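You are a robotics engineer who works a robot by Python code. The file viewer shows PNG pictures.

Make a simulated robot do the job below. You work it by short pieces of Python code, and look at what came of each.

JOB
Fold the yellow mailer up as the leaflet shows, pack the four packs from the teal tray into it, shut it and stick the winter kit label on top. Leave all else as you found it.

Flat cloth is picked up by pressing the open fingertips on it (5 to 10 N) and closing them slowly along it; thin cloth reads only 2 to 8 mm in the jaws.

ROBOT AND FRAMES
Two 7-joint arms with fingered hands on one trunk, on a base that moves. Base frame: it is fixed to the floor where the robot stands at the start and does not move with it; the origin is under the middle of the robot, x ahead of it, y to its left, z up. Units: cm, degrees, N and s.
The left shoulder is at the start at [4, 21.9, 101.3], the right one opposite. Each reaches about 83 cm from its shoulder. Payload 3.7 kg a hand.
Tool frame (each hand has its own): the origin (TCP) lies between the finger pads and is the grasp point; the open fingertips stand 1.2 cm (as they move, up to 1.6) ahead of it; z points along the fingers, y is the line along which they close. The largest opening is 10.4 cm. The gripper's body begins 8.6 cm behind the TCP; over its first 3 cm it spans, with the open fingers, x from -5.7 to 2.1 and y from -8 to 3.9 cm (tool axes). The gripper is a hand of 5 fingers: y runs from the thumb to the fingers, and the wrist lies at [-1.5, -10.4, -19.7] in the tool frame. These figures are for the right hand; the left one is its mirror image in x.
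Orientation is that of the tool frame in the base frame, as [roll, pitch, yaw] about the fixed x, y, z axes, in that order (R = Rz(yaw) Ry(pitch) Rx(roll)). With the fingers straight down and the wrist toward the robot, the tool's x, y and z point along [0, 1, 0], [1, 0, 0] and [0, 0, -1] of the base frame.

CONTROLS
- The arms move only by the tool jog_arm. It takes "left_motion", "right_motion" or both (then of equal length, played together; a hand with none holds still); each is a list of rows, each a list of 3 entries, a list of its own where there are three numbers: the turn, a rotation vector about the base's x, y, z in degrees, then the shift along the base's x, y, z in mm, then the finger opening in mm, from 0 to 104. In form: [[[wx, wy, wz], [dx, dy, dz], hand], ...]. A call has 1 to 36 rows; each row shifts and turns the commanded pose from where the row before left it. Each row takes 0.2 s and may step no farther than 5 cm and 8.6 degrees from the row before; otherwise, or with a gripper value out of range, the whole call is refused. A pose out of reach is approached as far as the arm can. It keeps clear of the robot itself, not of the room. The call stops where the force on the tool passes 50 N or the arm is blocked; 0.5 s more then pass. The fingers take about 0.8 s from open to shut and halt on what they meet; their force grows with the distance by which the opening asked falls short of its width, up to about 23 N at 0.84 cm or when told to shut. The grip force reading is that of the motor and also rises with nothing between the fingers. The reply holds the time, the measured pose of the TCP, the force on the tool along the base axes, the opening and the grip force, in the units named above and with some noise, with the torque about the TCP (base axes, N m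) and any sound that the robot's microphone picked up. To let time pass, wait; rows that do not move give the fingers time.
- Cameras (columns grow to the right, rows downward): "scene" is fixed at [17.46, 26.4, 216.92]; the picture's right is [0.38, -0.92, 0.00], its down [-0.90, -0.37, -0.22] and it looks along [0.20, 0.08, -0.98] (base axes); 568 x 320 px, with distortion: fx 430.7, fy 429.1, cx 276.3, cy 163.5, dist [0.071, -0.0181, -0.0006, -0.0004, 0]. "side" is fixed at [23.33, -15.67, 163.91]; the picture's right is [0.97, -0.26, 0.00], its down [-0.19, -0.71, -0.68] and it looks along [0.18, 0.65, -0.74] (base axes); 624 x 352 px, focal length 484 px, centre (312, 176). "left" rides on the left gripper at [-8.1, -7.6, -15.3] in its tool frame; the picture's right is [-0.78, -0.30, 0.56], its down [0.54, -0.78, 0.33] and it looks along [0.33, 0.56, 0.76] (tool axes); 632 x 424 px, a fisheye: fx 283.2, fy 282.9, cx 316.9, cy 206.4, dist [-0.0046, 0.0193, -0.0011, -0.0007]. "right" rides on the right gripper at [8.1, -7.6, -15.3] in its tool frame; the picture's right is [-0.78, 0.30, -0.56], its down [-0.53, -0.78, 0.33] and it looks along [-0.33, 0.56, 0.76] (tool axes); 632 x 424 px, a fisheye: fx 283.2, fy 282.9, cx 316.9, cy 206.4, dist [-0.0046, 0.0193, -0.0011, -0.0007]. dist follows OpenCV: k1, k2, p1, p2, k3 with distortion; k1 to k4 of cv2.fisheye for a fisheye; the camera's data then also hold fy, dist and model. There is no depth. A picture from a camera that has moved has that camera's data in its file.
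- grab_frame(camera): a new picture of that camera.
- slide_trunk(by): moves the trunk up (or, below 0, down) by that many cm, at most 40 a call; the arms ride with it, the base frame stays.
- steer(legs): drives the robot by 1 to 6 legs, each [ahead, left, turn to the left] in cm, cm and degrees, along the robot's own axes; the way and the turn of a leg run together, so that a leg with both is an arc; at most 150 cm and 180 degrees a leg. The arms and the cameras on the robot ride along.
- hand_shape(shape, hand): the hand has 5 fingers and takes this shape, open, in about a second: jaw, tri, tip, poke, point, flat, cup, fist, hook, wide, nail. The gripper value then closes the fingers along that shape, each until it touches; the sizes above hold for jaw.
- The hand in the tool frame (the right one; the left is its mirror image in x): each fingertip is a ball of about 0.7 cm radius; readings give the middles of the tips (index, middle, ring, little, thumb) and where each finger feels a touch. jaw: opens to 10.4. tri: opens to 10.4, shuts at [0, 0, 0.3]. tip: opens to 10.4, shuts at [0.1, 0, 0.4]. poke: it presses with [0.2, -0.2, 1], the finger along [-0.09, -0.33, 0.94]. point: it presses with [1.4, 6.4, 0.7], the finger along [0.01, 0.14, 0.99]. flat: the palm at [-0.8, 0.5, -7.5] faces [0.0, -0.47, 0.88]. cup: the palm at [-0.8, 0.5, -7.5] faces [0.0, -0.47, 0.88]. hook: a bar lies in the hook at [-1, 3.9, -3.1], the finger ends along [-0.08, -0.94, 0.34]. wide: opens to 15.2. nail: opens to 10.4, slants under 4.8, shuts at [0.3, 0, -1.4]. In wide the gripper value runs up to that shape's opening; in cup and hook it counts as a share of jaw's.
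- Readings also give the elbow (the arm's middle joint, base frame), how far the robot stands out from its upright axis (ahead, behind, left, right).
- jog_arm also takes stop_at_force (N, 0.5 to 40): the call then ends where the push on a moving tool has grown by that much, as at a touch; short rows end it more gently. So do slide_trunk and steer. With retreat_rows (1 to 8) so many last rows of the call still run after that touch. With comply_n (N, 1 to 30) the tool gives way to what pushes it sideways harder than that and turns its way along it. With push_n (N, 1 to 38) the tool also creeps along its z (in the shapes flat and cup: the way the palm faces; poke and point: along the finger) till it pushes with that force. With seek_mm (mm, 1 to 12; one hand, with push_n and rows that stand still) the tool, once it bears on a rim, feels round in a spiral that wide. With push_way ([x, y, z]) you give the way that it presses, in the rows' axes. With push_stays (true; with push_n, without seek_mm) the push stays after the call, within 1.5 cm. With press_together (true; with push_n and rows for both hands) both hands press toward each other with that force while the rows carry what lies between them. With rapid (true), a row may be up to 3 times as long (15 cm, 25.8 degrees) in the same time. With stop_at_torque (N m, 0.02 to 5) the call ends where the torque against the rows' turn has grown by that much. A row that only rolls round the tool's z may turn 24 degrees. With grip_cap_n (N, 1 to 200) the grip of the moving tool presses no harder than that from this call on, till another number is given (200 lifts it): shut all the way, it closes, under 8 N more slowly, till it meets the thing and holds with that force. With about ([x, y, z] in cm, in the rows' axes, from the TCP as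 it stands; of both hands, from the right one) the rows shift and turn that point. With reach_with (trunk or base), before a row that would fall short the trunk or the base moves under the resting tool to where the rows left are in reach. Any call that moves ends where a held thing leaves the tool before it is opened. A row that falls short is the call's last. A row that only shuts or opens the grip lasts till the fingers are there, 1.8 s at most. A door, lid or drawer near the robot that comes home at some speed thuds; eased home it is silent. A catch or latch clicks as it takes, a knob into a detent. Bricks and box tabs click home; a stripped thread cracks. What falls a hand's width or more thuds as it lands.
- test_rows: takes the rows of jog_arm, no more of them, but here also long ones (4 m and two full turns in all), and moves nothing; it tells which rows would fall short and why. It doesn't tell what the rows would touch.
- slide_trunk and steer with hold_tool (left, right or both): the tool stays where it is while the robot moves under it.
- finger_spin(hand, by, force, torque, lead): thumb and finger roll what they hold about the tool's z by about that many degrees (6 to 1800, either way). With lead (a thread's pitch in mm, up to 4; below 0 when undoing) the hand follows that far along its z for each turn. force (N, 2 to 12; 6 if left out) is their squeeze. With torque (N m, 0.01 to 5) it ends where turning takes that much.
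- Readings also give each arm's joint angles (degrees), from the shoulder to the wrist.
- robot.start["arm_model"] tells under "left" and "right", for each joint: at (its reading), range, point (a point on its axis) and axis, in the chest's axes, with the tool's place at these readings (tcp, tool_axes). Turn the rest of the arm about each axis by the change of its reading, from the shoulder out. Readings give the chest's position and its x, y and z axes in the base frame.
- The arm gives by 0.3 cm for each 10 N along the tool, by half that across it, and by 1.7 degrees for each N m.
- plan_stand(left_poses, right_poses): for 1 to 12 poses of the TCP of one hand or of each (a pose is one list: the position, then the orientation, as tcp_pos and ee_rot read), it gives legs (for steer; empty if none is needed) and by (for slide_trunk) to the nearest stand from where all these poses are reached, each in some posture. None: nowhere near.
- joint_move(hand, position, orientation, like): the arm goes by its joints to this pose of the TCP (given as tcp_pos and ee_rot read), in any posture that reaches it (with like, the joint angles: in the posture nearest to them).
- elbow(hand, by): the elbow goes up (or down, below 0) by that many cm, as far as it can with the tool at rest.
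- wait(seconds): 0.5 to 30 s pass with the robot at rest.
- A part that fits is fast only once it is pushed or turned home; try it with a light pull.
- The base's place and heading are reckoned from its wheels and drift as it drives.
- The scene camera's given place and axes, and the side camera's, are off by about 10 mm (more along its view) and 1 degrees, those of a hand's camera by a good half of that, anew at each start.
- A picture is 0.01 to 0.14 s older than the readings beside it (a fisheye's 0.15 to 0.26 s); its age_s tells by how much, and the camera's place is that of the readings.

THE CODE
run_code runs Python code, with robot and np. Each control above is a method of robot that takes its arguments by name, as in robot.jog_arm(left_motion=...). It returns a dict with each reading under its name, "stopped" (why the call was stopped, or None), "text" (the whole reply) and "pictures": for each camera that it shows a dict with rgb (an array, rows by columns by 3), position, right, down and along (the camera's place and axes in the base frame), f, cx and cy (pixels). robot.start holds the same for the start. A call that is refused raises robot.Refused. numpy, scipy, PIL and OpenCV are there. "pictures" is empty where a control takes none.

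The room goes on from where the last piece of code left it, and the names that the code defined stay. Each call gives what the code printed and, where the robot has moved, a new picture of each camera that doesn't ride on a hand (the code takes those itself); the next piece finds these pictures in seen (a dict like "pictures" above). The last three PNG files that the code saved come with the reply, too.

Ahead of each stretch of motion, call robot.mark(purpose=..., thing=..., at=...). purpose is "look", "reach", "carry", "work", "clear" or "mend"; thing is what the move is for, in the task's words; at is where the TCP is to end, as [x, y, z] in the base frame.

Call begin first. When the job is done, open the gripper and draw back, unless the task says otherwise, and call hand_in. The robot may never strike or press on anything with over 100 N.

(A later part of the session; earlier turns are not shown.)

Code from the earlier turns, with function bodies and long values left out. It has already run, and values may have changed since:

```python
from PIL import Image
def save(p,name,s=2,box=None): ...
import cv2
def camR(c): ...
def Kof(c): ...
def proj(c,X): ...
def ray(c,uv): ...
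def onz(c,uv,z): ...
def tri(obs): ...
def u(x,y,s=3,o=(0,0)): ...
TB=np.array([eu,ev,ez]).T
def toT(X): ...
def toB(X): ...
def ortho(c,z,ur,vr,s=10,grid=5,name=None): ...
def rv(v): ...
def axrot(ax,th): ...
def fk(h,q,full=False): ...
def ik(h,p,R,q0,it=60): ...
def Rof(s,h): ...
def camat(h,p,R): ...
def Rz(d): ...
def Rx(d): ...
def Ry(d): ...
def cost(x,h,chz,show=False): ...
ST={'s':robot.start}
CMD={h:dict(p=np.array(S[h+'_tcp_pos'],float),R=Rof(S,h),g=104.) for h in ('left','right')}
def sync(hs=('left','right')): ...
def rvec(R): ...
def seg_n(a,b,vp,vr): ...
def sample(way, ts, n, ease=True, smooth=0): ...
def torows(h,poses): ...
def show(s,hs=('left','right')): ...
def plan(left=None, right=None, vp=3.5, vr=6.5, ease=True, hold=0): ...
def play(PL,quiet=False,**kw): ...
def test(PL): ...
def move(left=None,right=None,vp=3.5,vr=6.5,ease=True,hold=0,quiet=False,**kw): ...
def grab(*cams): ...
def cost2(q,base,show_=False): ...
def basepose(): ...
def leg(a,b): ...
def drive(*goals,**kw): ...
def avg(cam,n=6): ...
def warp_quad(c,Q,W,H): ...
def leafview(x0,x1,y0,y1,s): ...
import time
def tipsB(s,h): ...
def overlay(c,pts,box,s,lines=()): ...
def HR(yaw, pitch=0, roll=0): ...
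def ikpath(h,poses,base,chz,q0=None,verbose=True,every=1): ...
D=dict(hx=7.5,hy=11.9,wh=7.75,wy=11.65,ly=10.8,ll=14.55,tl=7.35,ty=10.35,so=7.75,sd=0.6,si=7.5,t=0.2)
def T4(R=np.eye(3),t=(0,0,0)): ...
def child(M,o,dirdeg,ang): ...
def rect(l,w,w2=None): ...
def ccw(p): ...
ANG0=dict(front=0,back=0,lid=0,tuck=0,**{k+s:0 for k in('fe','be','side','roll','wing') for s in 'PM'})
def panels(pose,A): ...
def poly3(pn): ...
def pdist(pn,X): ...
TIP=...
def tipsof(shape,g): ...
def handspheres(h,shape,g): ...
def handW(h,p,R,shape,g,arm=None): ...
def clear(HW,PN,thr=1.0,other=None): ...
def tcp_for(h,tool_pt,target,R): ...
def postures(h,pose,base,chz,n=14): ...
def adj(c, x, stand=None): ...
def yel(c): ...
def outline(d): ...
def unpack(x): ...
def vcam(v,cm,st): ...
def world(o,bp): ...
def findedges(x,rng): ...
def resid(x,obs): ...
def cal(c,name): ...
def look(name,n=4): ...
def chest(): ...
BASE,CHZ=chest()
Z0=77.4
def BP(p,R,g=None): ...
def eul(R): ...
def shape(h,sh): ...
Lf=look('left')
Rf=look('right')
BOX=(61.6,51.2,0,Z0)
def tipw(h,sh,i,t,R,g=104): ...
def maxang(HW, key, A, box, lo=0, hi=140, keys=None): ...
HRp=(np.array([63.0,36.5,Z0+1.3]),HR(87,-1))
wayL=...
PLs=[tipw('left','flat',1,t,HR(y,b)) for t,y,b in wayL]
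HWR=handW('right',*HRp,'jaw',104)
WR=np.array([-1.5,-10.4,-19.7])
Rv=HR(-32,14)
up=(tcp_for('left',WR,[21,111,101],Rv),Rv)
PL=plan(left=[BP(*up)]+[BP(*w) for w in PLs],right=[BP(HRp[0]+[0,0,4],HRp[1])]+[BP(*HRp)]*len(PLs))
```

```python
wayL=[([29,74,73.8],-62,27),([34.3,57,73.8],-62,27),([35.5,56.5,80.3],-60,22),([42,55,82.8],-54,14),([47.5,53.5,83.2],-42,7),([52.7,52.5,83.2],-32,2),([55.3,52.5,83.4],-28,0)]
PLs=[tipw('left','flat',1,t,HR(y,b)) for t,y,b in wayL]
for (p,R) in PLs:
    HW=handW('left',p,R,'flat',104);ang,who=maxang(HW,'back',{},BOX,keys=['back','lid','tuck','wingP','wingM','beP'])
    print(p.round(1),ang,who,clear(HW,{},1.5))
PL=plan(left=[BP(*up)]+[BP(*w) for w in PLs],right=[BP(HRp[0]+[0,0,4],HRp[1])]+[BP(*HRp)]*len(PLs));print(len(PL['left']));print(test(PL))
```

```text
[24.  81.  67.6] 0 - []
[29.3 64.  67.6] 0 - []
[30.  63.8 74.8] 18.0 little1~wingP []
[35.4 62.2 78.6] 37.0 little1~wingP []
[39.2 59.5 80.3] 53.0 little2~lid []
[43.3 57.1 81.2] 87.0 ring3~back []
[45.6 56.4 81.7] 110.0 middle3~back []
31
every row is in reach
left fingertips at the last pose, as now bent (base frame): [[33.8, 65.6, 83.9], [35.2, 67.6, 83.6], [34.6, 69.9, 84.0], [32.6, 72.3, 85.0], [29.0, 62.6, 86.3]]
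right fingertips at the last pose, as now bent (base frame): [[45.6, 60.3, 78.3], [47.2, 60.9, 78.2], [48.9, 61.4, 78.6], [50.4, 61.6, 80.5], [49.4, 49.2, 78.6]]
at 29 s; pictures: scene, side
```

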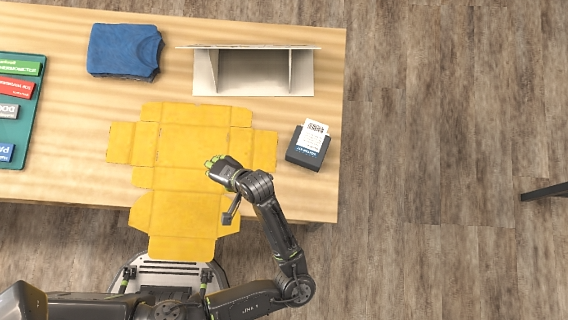

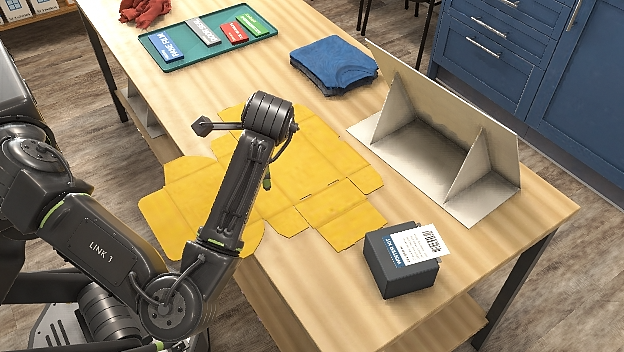

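```python
robot.mark(purpose='reach',thing='yellow mailer (hold floor, get under lid)',at=toB(HRp[0]).tolist())
move(left=[BP(*up),BP(*PLs[0])],right=[BP([57,35.5,89],HR(78,-1)),BP(HRp[0]+[0,0,1.8],HRp[1])])
def touch(h,dist,F,step=0.4,dirn=(0,0,-1),quiet=False):
    c=CMD[h];n=int(np.ceil(dist/step));PL={h:[(c['p']+toB(np.array(dirn,float))*step*(i+1),c['R'],c['g']) for i in range(n)]}
    R=c['R'];s=play(PL,quiet,stop_at_force=F);CMD[h]['R']=R;return s
s=touch('right',3.2,5,0.3)
print(s['text']);print(toT(tipsB(s,'right')))
```

```text
t 33.5 stopped None
left T [23.85 81.17 67.75] err [-0.18  0.16  0.18] rot err [-0.   0.3 -0. ] F [ 0.41 -0.35 -0.3 ] w 0.01 ff 0.0 q [-44.  14.  12. 124.  83. -64. -86.]
right T [62.95 36.4  80.41] err [-0.05 -0.1  -0.09] rot err [ 0.2 -0.1 -0.1] F [-0.12  0.25 -0.6 ] w 10.39 ff 0.1 q [ 64.  32. -38.  41.  84. -94. -87.]
  | left joints allow a turn about the tool's z of: [250.0, -50.0]
  | right joints allow a turn about the tool's z of: [170.0, -10.0]
t 35.8 stopped stopped in row 9 (right hand): the force on the tool changed by as much as was asked; the commanded pose now lies on the row's line, as far along as the tool got
right T [62.98 36.42 78.42] err [-0.02 -0.08  1.22] rot err [ 0.7 -0.2 -0.2] F [0.13 0.06 1.8 ] w 10.35 ff 0.0 q [ 62.  31. -37.  38.  83. -92. -90.]
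  | right_touch: [-, [-0.83, 6.28, 1.24], -, -, -]
  | right joints allow a turn about the tool's z of: [220.0, -10.0]
  | stopped in row 9 (right hand): the force on the tool changed by as much as was asked; the commanded pose now lies on the row's line, as far along as the tool got
time: 35.8
left_tcp_pos: [-3.68, 84.35, 67.61]
left_ee_rot: [153.2, 0.2, 46.9]
left_ft_force: [0.6, 0.6, 0.4]
left_moment: [0.01, -0.02, -0.04]
left_gripper_width: 0.01
left_finger_force: 0.1
left_shape: flat
left_fingertips: [[-1.01, 9.26, -2.13], [1.03, 10.66, -1.99], [3.39, 9.76, -2.38], [5.42, 7.27, -3.29], [-3.97, 5.69, -4.7]]
left_joint angles: [-44.4, 13.4, 11.8, 124.3, 83.1, -63.9, -86.4]
left_elbow: [-42.36, 86.86, 86.9]
right_tcp_pos: [47.79, 54.86, 78.42]
right_ee_rot: [-179.6, 0.4, -164.3]
right_ft_force: [0.1, 0.1, 1.8]
right_moment: [0.08, -0.02, 0.01]
right_gripper_width: 10.35
right_finger_force: 0.0
right_shape: jaw
right_fingertips: [[0.56, 5.75, 0.28], [-1.14, 5.87, 0.47], [-2.75, 5.9, 0.0], [-4.3, 5.7, -1.92], [-0.04, -5.88, 0.21]]
right_touch: [-, [-0.83, 6.28, 1.24], -, -, -]
right_joint angles: [62.4, 31.2, -37.2, 38.3, 83.2, -92.0, -89.5]
right_elbow: [23.26, 39.06, 98.42]
right joints allow a turn about the tool's z of: [220.0, -10.0]
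trunk travel left (down, up): [-33.8, 13.3]
robot x, y, heading: [-17.02, 64.39, 19.6]
stands out: [64.1, 38.1, 37.2, 46.6]
chest position: [-16.99, 64.36, 110.13]
chest axes: [[0.9408, 0.3389, -0.0001], [-0.3389, 0.9408, 0.0005], [0.0002, -0.0004, 1.0]]
stopped in row 9 (right hand): the force on the tool changed by as much as was asked; the commanded pose now lies on the row's line, as far along as the tool got
[[62.75 42.19 78.1 ]
 [64.45 42.22 77.92]
 [66.06 42.16 78.4 ]
 [67.58 41.89 80.33]
 [62.7  30.55 78.25]]
at 36 s; pictures: scene, side
```

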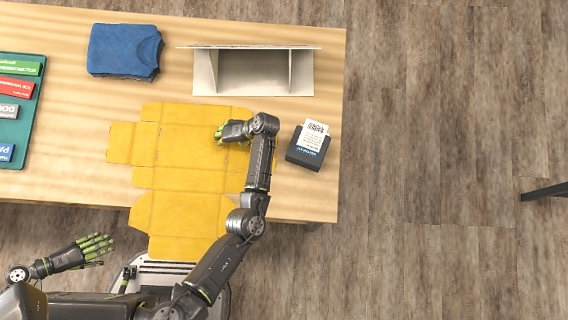

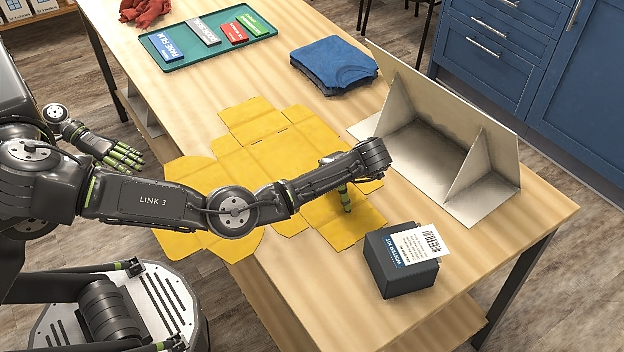

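```python
Z0=76.9;BOX=(61.7,51.2,0,Z0);D.update(hx=7.6,hy=12.1,wh=7.87,wy=11.85,ly=11.0,ll=14.8,tl=7.5,ty=10.55,so=7.9,si=7.6)
TIP['flat']=np.array(ST['s']['left_fingertips'])*[-1,1,1]
def press(h,F,n=3,**kw):
    s=robot.jog_arm(**{h+'_motion':[[[0,0,0],[0,0,0],CMD[h]['g']]]*n},push_n=F,push_stays=True,**kw);ST['s']=s;show(s,[h]);CMD[h]['p']=np.array(s[h+'_tcp_pos']);return s
robot.mark(purpose='work',thing='yellow mailer: raise the back wall and lid',at=toB(PLs[-1][0]).tolist())
press('right',10)
wayL=[([34.3,57,73.3],-62,27),([35.5,56.5,79.8],-60,22),([42,55,82.3],-54,14),([47.5,53.5,82.7],-42,7),([52.7,52.5,82.7],-32,2),([55.3,52.5,82.9],-28,0)]
PLs=[tipw('left','flat',1,t,HR(y,b)) for t,y,b in wayL]
s=move(left=[BP(*w) for w in PLs[:4]],vp=2.0,hold=3);show(s,['right']);print(s['left_moment'])
def boxlines(box,A): return [np.vstack([toB(poly3(p)),toB(poly3(p))[:1]]) for p in panels(box,A).values()]
def views(box,A,cams=('scene','side','left','right'),n=3,lines=True):
    V={c:look(c,n) for c in cams};ls=boxlines(box,A) if lines else [];ims=[]
    ctr=toB([box[0],box[1],Z0+8])
    for c in cams:
        if c in('scene','side'):
            p=proj(V[c],ctr)[0];w=100 if c=='scene' else 130;bx=np.array([p[0]-w,p[1]-w*.75,p[0]+w,p[1]+w*.75]).round().astype(int);im=overlay(V[c],[],tuple(bx),450/w,ls)
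        else: im=overlay(V[c],[],(0,0,632,424),900/632,ls)
        ims.append(im)
    rows=[]
    for i in range(0,len(ims),2):
        r_=ims[i:i+2];H_=max(m.shape[0] for m in r_);row=np.zeros((H_,1802,3),np.uint8)
        for j,m in enumerate(r_): row[:m.shape[0],j*901:j*901+m.shape[1]]=m
        rows.append(row)
    Image.fromarray(np.vstack(rows)).save('v.png');return V
V=views(BOX,dict(back=53))
```

```text
t 36.7 stopped None
right T [63.04 36.39 78.34] err [ 0.05 -0.03 -0.08] rot err [ 1.   0.1 -0.2] F [-0.38 -0.19  8.1 ] w 10.3 ff 0.0 q [ 63.  31. -37.  37.  83. -92. -91.]
  | left_mean force: [0.14, 0.0, 0.0]
  | right_mean force: [0.05, -0.67, 5.63]
  | right_still pressing with: 10
  | right_touch: [-, [-0.91, 6.2, 1.07], -, -, -]
  | right joints allow a turn about the tool's z of: [210.0, -10.0]
t 41.8 stopped None
left T [39.04 59.73 79.47] err [-0.08  0.08  0.04] rot err [0.1 0.2 0. ] F [-2.12 -0.65 -1.6 ] w 0.01 ff 0.0 q [ 13.   1. -47. 125.   5. -89.   9.]
  | left_mean force: [-2.39, 0.07, -2.05]
  | left_touch: [-, -, [3.73, 9.88, -2.88], [5.92, 7.51, -4.06], -]
  | right_mean force: [2.22, 3.35, 9.65]
  | right_still pressing with: 10
  | right_touch: [-, [-0.67, 6.26, 1.16], -, -, -]
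  | left joints allow a turn about the tool's z of: [230.0, -30.0]
t 41.8 stopped None
right T [63.28 36.62 78.43] err [0.25 0.22 0.09] rot err [ 1.6 -0.3 -0.1] F [ 3.    2.89 11.  ] w 10.4 ff 0.1 q [ 63.  31. -37.  37.  84. -92. -91.]
  | left_mean force: [-2.39, 0.07, -2.05]
  | left_touch: [-, -, [3.73, 9.88, -2.88], [5.92, 7.51, -4.06], -]
  | right_mean force: [2.22, 3.35, 9.65]
  | right_still pressing with: 10
  | right_touch: [-, [-0.67, 6.26, 1.16], -, -, -]
  | left joints allow a turn about the tool's z of: [230.0, -30.0]
[0.02, 0.16, 0.02]
at 42 s; pictures: scene, side, v.png
```

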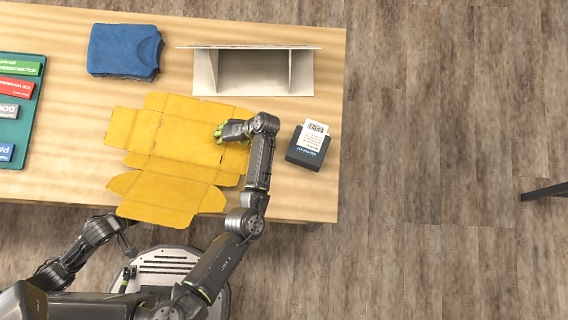

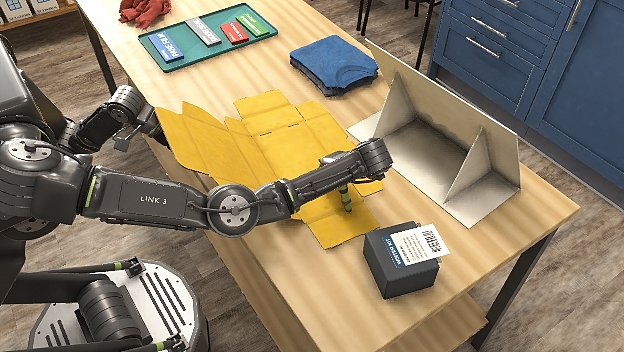

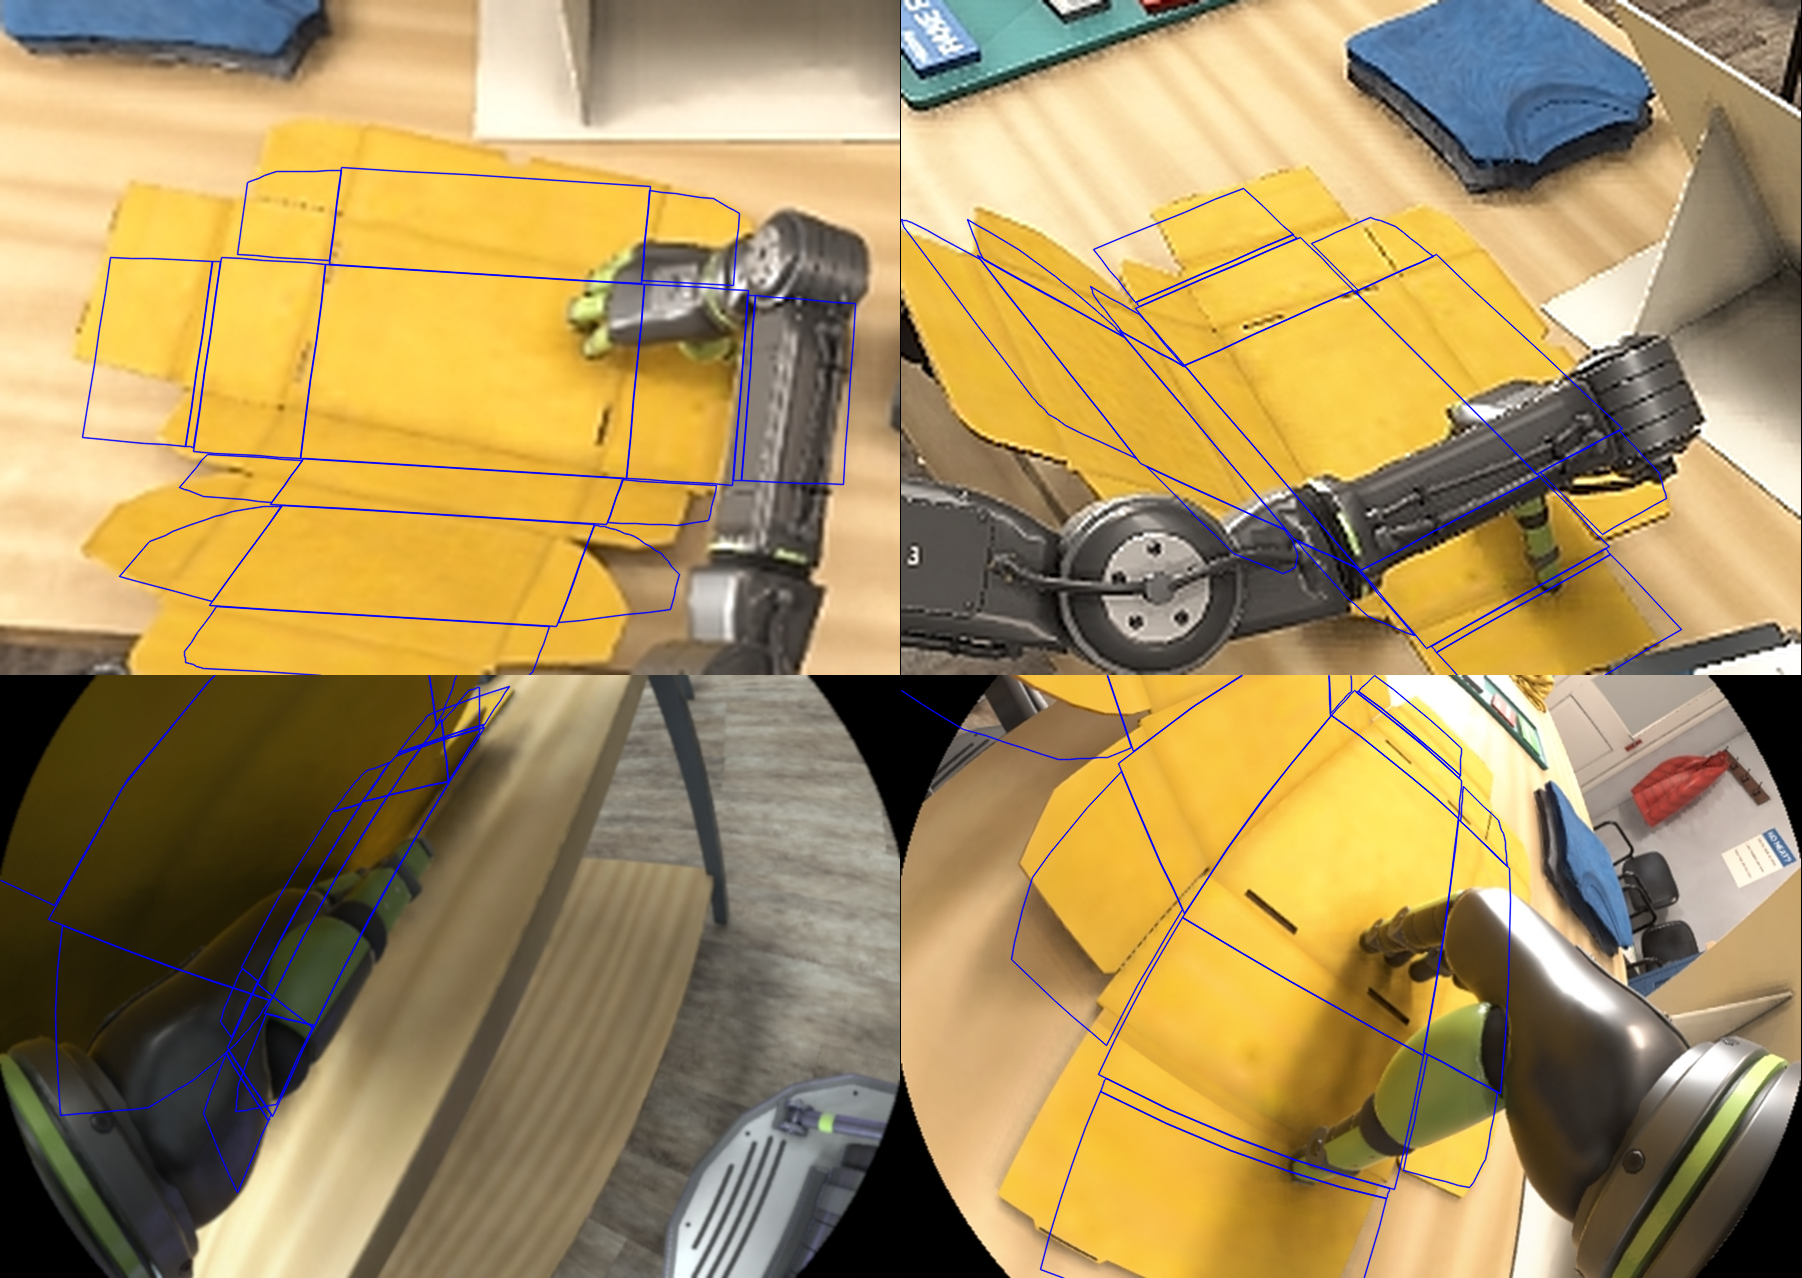

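```python
SH={'left':'flat','right':'jaw'}
def panels(pose,A):
    A={**ANG0,**A};B=T4(Rz(pose[2])@Rx(A.get('rx',0))@Ry(A.get('ry',0)),(pose[0],pose[1],pose[3]+0.1+A.get('dz',0)));o={}
    o['base']=(B,ccw([[-D['hx'],-D['hy']],[D['hx'],-D['hy']],[D['hx'],D['hy']],[-D['hx'],D['hy']]]))
    F=child(B,(D['hx'],0),0,A['front']);K=child(B,(-D['hx'],0),180,A['back']);o['front']=(F,rect(D['wh'],D['wy']));o['back']=(K,rect(D['wh'],D['wy']))
    Ld=child(K,(D['wh'],0),0,A['lid']);o['lid']=(Ld,rect(D['ll'],D['ly']))
    t,w=D['tl'],D['ty'];o['tuck']=(child(Ld,(D['ll'],0),0,A['tuck']),ccw([[0,-w],[t-1.8,-w],[t-.5,-w+.55],[t,-w+1.8],[t,w-1.8],[t-.5,w-.55],[t-1.8,w],[0,w]]))
    ear=np.array([[0,.3],[7.1,.3],[7.1,6.2],[4.9,7.3],[0,7.7]]);wing=np.array([[0,.15],[1.2,.45],[3,1.55],[5.2,3.9],[7.0,6.9],[7.0,11.9],[0,14.5]])
    for s,sg in(('P',1),('M',-1)):
        o['fe'+s]=(child(F,(0,sg*D['wy']),90*sg,A['fe'+s]),ccw(ear*[1,-sg]))
        o['be'+s]=(child(K,(0,-sg*D['wy']),-90*sg,A['be'+s]),ccw(ear*[1,sg]))
        o['wing'+s]=(child(Ld,(0,-sg*D['ly']),-90*sg,A['wing'+s]),ccw(wing*[1,sg]))
        O=child(B,(0,sg*D['hy']),90*sg,A['side'+s]);o['side'+s]=(O,rect(D['so'],7.75))
        Mi=child(O,(D['so'],0),0,A['roll'+s]/2);o['top'+s]=(Mi,rect(D['sd'],7.35))
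        o['inner'+s]=(child(Mi,(D['sd'],0),0,A['roll'+s]/2),rect(D['si'],7.35,7.2))
    return o
def armW(h,s=None):
    s=s or ST['s'];Rc=np.array(s['chest axes']).T;_,_,pts,_=fk(h,s[h+'_joint angles'],True);pts=toT(pts@Rc.T+s['chest position'])
    TIP['now']=np.array(s[h+'_fingertips'])*([-1,1,1] if h=='left' else 1)
    return handW(h,toT(s[h+'_tcp_pos']),TB.T@Rof(s,h),'now',0,pts)
def ymask(c):
    a_=c['rgb'].astype(float)+1;y=((a_[...,0]+a_[...,1])/2-a_[...,2])/((a_[...,0]+a_[...,1])/2+6);g=a_[...,1]/a_[...,0]
    return (np.clip((y-.44)/.14,0,1)*(g<1.0)*(g>.55)*(a_[...,0]>35)).astype(np.float32)
def robotmask(c,HWs,grow=.5):
    m=np.zeros(c['rgb'].shape[:2],np.uint8)
    for X,r,N in HWs:
        XB=toB(X);d=np.linalg.norm(XB-c['position'],axis=1);z=(XB-c['position'])@c['along'];p=proj(c,XB)
        for i in range(len(X)):
            if d[i]<r[i]+grow+.5 or z[i]<-.2*d[i] or (N[i]=='cam' and d[i]<12): continue
            if c.get('model')!='fisheye' and (z[i]<.5*d[i]): continue
            cv2.circle(m,(int(p[i,0]),int(p[i,1])),int(c['f']*np.arcsin((r[i]+grow)/d[i])*1.1)+1,1,-1)
    if c.get('model')=='fisheye': m[c['rgb'].max(2)<12]=1
    return m
def render(c,PN,shape_):
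    m=np.zeros((shape_[0]*2,shape_[1]*2),np.uint8);fish=c.get('model')=='fisheye'
    for pn in PN.values():
        Q=poly3(pn)
        if fish: Q=(Q[:,None]+(np.roll(Q,-1,0)-Q)[:,None]*np.linspace(0,1,6,endpoint=False)[None,:,None]).reshape(-1,3)
        XB=toB(Q);v=XB-c['position']
        if fish and ((v@c['along'])/np.linalg.norm(v,axis=1)).min()<-.45: continue
        cv2.fillPoly(m,[((proj(c,XB)*2+.5)*16).round().astype(np.int32)],255,cv2.LINE_AA,4)
    return cv2.erode(m,np.ones((2,2),np.uint8),anchor=(0,0)).astype(np.float32).reshape(shape_[0],2,shape_[1],2).mean((1,3))/255
def fit(V,box,A,free,pts=(),blur=(5,2),cams=None,prior=25,wsil=1.):
    # free: names among u,v,yaw and the angle keys; pts: (camera, panel, local xy, pixel)
    HWs=[armW('left'),armW('right')];cams=[c for c in (V if cams is None else cams)]
    A={**ANG0,'rx':0,'ry':0,'dz':0,**A,'u':box[0],'v':box[1],'yaw':box[2]};x0=np.array([A[k] for k in free],float);x=x0.copy()
    sc_=np.array([.15 if k in('u','v','dz') else .5 if k in('yaw','rx','ry') else 1.2 for k in free]);pr=np.array([4 if k in('u','v','dz') else prior for k in free])
    M={c:(ymask(V[c]),1-robotmask(V[c],HWs).astype(np.float32)) for c in cams}
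    def st_(x): B_={**A,**dict(zip(free,x))};return (B_['u'],B_['v'],B_['yaw'],Z0),B_
    def res(x,b):
        bx,B_=st_(x);PN=panels(bx,B_);r_=[(x-x0)/pr*.6]
        for c in cams:
            y,w=M[c];k=2 if c in('left','right') else 1;e=cv2.GaussianBlur((render(V[c],PN,y.shape)-y)*w,(0,0),b*k)[::2*k,::2*k];r_.append(e.ravel()*wsil*np.sqrt(b))
        for c,k,l_,uv in pts: Mx=PN[k][0];r_.append((proj(V[c],toB(Mx[:3,:3]@[l_[0],l_[1],0]+Mx[:3,3]))[0]-uv)*1.0)
        return np.concatenate(r_)
    for b in blur:
        lam=1e-3;r0=res(x,b)
        for it in range(12):
            J=np.array([(res(x+np.eye(len(x))[i]*sc_[i],b)-r0) for i in range(len(x))]).T;Hh=J.T@J;g=J.T@r0
            for t in range(5):
                dx=-np.linalg.solve(Hh+lam*np.diag(np.diag(Hh)),g);r1=res(x+dx*sc_,b)
                if r1@r1<r0@r0: break
                lam*=8
            else: break
            x=x+dx*sc_;imp=r0@r0-r1@r1;r0=r1;lam/=4
            if imp<1e-3*(r0@r0): break
    bx,B_=st_(x);sd_=np.sqrt(np.diag(np.linalg.inv(Hh)))*sc_
    print(' '.join('%s=%.1f(%.1f)'%t for t in zip(free,x,sd_)),'cost %.0f'%(r0@r0))
    return bx,{k:v for k,v in B_.items() if k not in('u','v','yaw')}
def draw(V,box,A,cams=None,lines=True,name='v.png',zoom=1):
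    ls=boxlines(box,A) if lines else [];ims=[];ctr=toB([box[0],box[1],Z0+8])
    for c in (cams or V):
        if c in('scene','side'):
            p=proj(V[c],ctr)[0];w=(100 if c=='scene' else 130)/zoom;bx=np.array([p[0]-w,p[1]-w*.75,p[0]+w,p[1]+w*.75]).round().astype(int);im=overlay(V[c],[],tuple(bx),900/(bx[2]-bx[0]),ls)
        else: im=overlay(V[c],[],(0,0,632,424),900/632,[L for L in ls if (((L-V[c]['position'])@V[c]['along'])/np.linalg.norm(L-V[c]['position'],axis=1)).min()>-.45])
        ims.append(im[:,:900])
    rows=[]
    for i in range(0,len(ims),2):
        r_=ims[i:i+2];H_=max(m.shape[0] for m in r_);row=np.zeros((H_,1800,3),np.uint8)
        for j,m in enumerate(r_): row[:m.shape[0],j*900:j*900+m.shape[1]]=m
        rows.append(row)
    Image.fromarray(np.vstack(rows)).save(name)
def allv(n=3): return {c:look(c,n) for c in('scene','side','left','right')}
t0=time.time()
BOX,A=fit(V,(63,51,-8,Z0),dict(back=35,lid=10),['u','v','yaw','rx','ry','dz','back','lid','front','sideM','sideP','tuck'],cams=['scene','side','right']);print(time.time()-t0)
draw(V,BOX,A)
```

```text
u=63.5(0.0) v=51.9(0.0) yaw=-8.4(0.1) rx=-0.4(0.2) ry=1.2(0.4) dz=0.6(0.1) back=36.6(0.9) lid=5.1(1.2) front=-0.2(1.8) sideM=-1.5(0.6) sideP=-1.4(0.8) tuck=0.4(2.4) cost 166
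4.30994725227356
at 42 s; pictures: v.png
```

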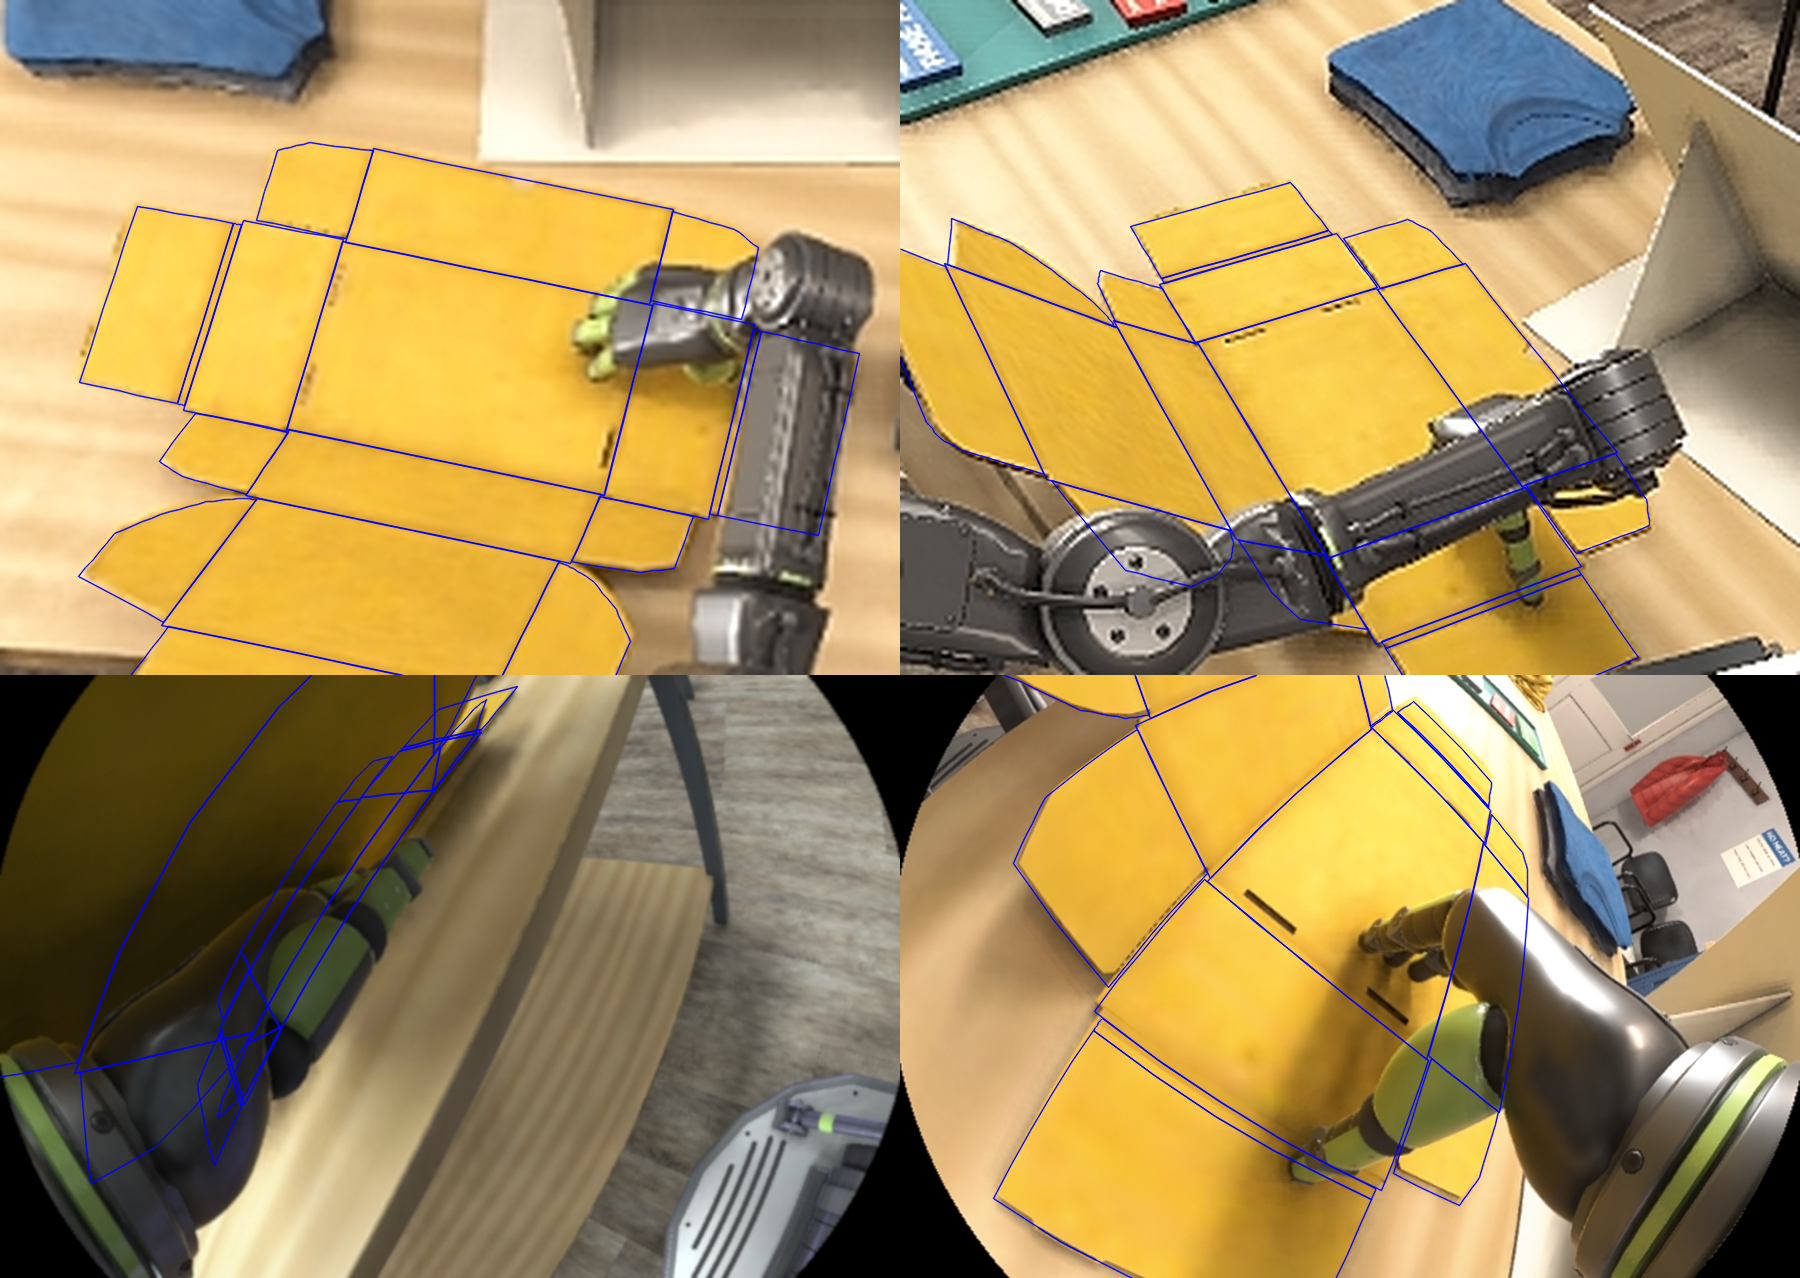

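```python
pR=toT(ST['s']['right_tcp_pos']);CMD['right']['p']=toB(pR);R1_=HR(87,2.0)
p1=pR+[0,0,-0.3]
s=move(right=[BP(p1,R1_)],hold=3,push_n=18,push_stays=True);CMD['right']['p']=np.array(s['right_tcp_pos'])
pR=toT(s['right_tcp_pos'])
s=move(right=[BP(pR+[-3.5,0.3,0],HR(95,2.0))],vp=0.8,vr=2,hold=2,push_n=18,push_stays=True);CMD['right']['p']=np.array(s['right_tcp_pos']);show(s,['left']);print(s['right_moment'])
V=allv();BOX,A=fit(V,(58,52,0,Z0),dict(back=65,lid=3),['u','v','yaw','back','lid'],cams=['scene','side','right']);draw(V,BOX,A)
```

```text
t 43.1 stopped None
right T [63.25 36.67 78.26] err [-0.03  0.05  0.13] rot err [ 1.  -0.5  0.2] F [ 0.68  1.99 16.8 ] w 10.32 ff 0.1 q [ 64.  30. -36.  33.  85. -92. -94.]
  | left_mean force: [-1.76, 0.4, -2.74]
  | left_touch: [-, -, -, [6.03, 8.12, -4.95], -]
  | right_mean force: [0.13, 3.14, 17.35]
  | right_still pressing with: 18
  | right_touch: [-, [-0.75, 5.93, 1.19], -, -, [0.01, -6.11, 0.7]]
  | right joints allow a turn about the tool's z of: [210.0, 0.0]
t 45.5 stopped None
right T [60.01 36.75 78.21] err [ 0.26 -0.22 -0.05] rot err [ 0.4 -0.9  0. ] F [ 5.86  0.74 17.9 ] w 9.85 ff 0.1 q [ 58.  34. -35.  46.  86. -96. -94.]
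  | left_mean force: [-1.4, 0.15, -1.04]
  | left_touch: [-, -, [3.55, 9.1, -4.27], [5.87, 7.73, -4.21], -]
  | right_mean force: [6.58, 1.68, 18.13]
  | right_still pressing with: 18
  | right_touch: [-, [-0.74, 6.23, 1.05], -, -, [0.21, -6.45, 0.61]]
  | right joints allow a turn about the tool's z of: [250.0, -20.0]
t 45.5 stopped None
left T [39.14 59.71 79.34] err [ 0.01  0.06 -0.09] rot err [-0.   0.2  0.1] F [-1.13  1.02 -1.7 ] w 0.01 ff 0.0 q [ 13.   1. -47. 125.   5. -90.   9.]
  | left_mean force: [-1.4, 0.15, -1.04]
  | left_touch: [-, -, [3.55, 9.1, -4.27], [5.87, 7.73, -4.21], -]
  | right_mean force: [6.58, 1.68, 18.13]
  | right_still pressing with: 18
  | right_touch: [-, [-0.74, 6.23, 1.05], -, -, [0.21, -6.45, 0.61]]
  | right joints allow a turn about the tool's z of: [250.0, -20.0]
[-0.3, -0.16, 0.16]
u=63.6(0.0) v=51.8(0.0) yaw=-10.5(0.1) back=41.7(0.6) lid=2.9(0.8) cost 217
at 46 s; pictures: scene, side, v.png
```

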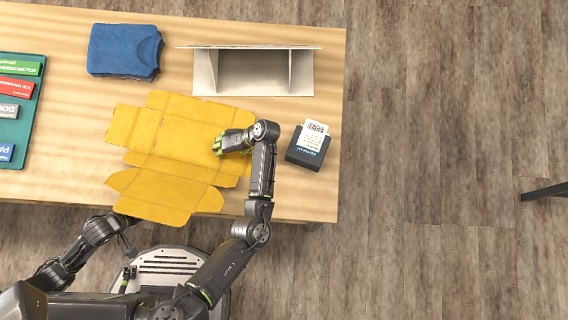

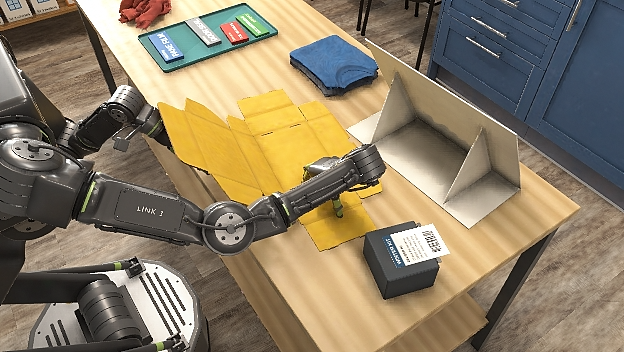

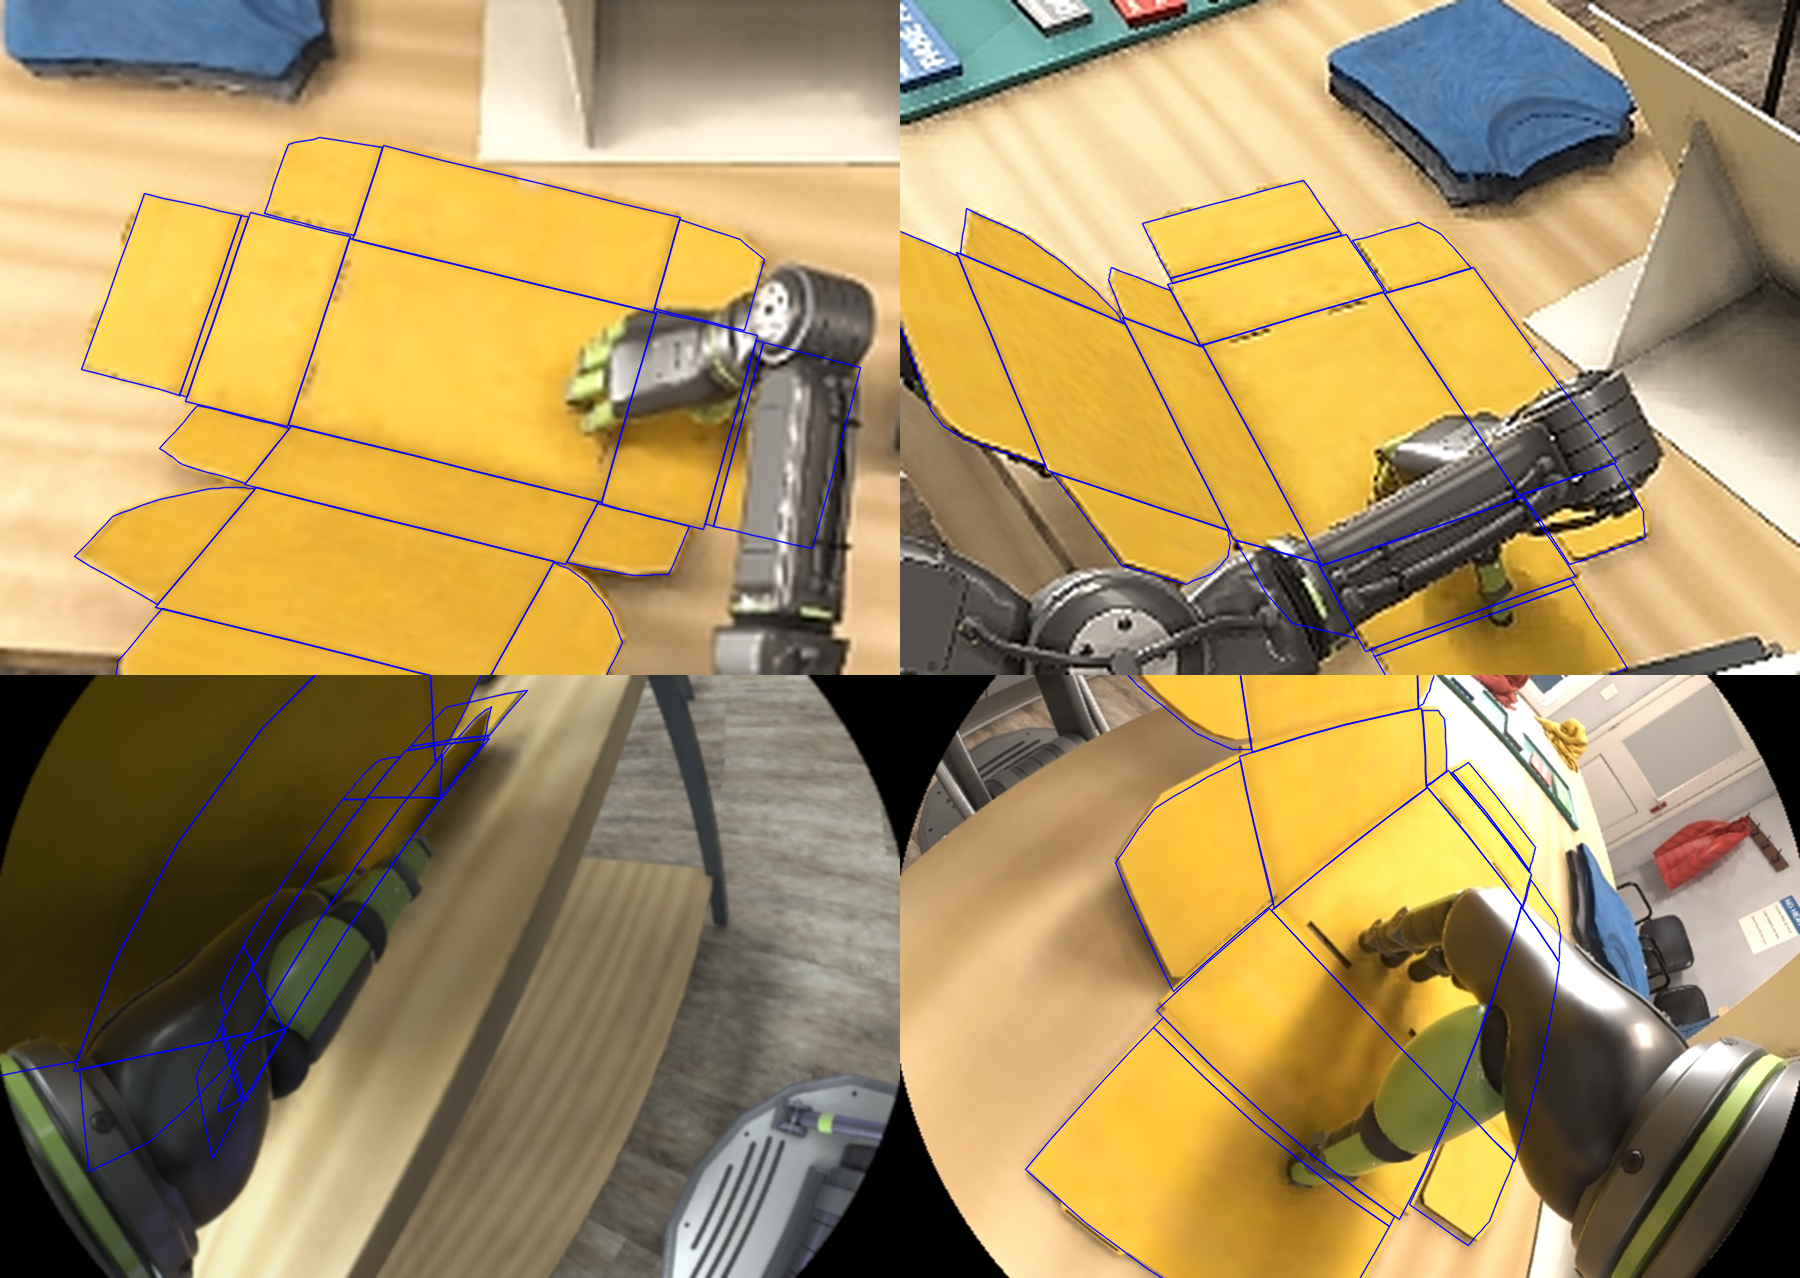

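```python
def bw(box,X,Y,z): return Rz(box[2])@np.array([X,Y,0.])+[box[0],box[1],Z0+z]
press('right',24)
wayL=[((-12.5,-4.5,6.0),-40,5),((-8.7,-6,6.2),-30,1)]
PLs=[tipw('left','flat',1,bw(BOX,*t),HR(y,b)) for t,y,b in wayL]
for (p,R) in PLs:
    HW=handW('left',p,R,'flat',104);print(maxang(HW,'back',{},BOX,keys=['back','lid','tuck','wingP','wingM','beP','beM']),clear(HW,{},1.5,armW('right')))
for ang in (90,100,105,110,115,120): print(ang,clear(armW('right'),{k:v for k,v in panels(BOX,dict(back=ang)).items() if k in('back','lid','wingM','beM')},2))
PL=plan(left=[BP(*w) for w in PLs],vp=1.2,hold=3);print(test(PL))
s=play(PL)
V=allv();BOX,A=fit(V,BOX,dict(back=88,lid=1),['u','v','yaw','back','lid'],cams=['scene','side','right']);draw(V,BOX,A)
```

```text
t 46.6 stopped None
right T [59.84 36.75 78.25] err [-0.17 -0.    0.04] rot err [ 0.5 -1.1  0.3] F [ 4.66 -2.76 23.3 ] w 9.7 ff 0.1 q [ 57.  34. -35.  46.  86. -96. -94.]
  | left_mean force: [-0.9, 0.36, -1.61]
  | left_touch: [-, -, [3.53, 9.07, -4.28], [5.93, 7.68, -4.25], -]
  | right_mean force: [4.99, 0.23, 22.27]
  | right_still pressing with: 24
  | right_touch: [-, [-0.71, 6.18, 1.14], -, -, [0.2, -6.62, 0.67]]
  | right joints allow a turn about the tool's z of: [250.0, -20.0]
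(np.float64(60.0), 'ring3~back') []
(np.float64(88.0), 'middle3~back') []
90 ['thumb3~TABLE 0.4']
100 ['thumb3~TABLE 0.4']
105 ['index1~back 2.0', 'index1~beM 1.9', 'palm~wingM 1.2', 'thumb3~TABLE 0.4']
110 ['index1~back 1.3', 'index1~lid 1.6', 'index1~beM 1.2', 'palm~wingM 0.3', 'thumb3~TABLE 0.4']
115 ['index1~back 0.7', 'index1~lid 1.0', 'index1~beM 0.6', 'palm~wingM -0.6', 'thumb3~TABLE 0.4']
120 ['index1~back 0.0', 'index1~lid 0.5', 'index1~beM -0.0', 'palm~wingM -1.6', 'thumb3~TABLE 0.4']
every row is in reach
left fingertips at the last pose, as now bent (base frame): [[33.9, 60.6, 83.3], [35.4, 62.4, 83.1], [35.1, 64.8, 83.6], [33.3, 67.4, 84.8], [29.6, 58.5, 85.9]]
t 50.5 stopped None
left T [44.05 51.9  81.05] err [-0.14  0.01  0.13] rot err [-0.4  0.1 -0. ] F [-2.01  1.53 -0.4 ] w 0.01 ff 0.0 q [ 35.  -9. -58. 103.   6. -95.  34.]
  | left_mean force: [-3.5, 0.65, -0.44]
  | left_touch: [-, -, [3.74, 10.6, -2.65], -, -]
  | right_mean force: [3.36, 0.6, 25.04]
  | right_still pressing with: 24
  | right_touch: [-, [-0.7, 6.43, 1.12], -, -, [0.43, -6.74, 0.61]]
  | left joints allow a turn about the tool's z of: [130.0, -10.0]
u=63.6(0.0) v=51.8(0.0) yaw=-10.5(0.1) back=87.5(0.3) lid=1.9(0.5) cost 135
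at 55 s; pictures: scene, side, v.png
```

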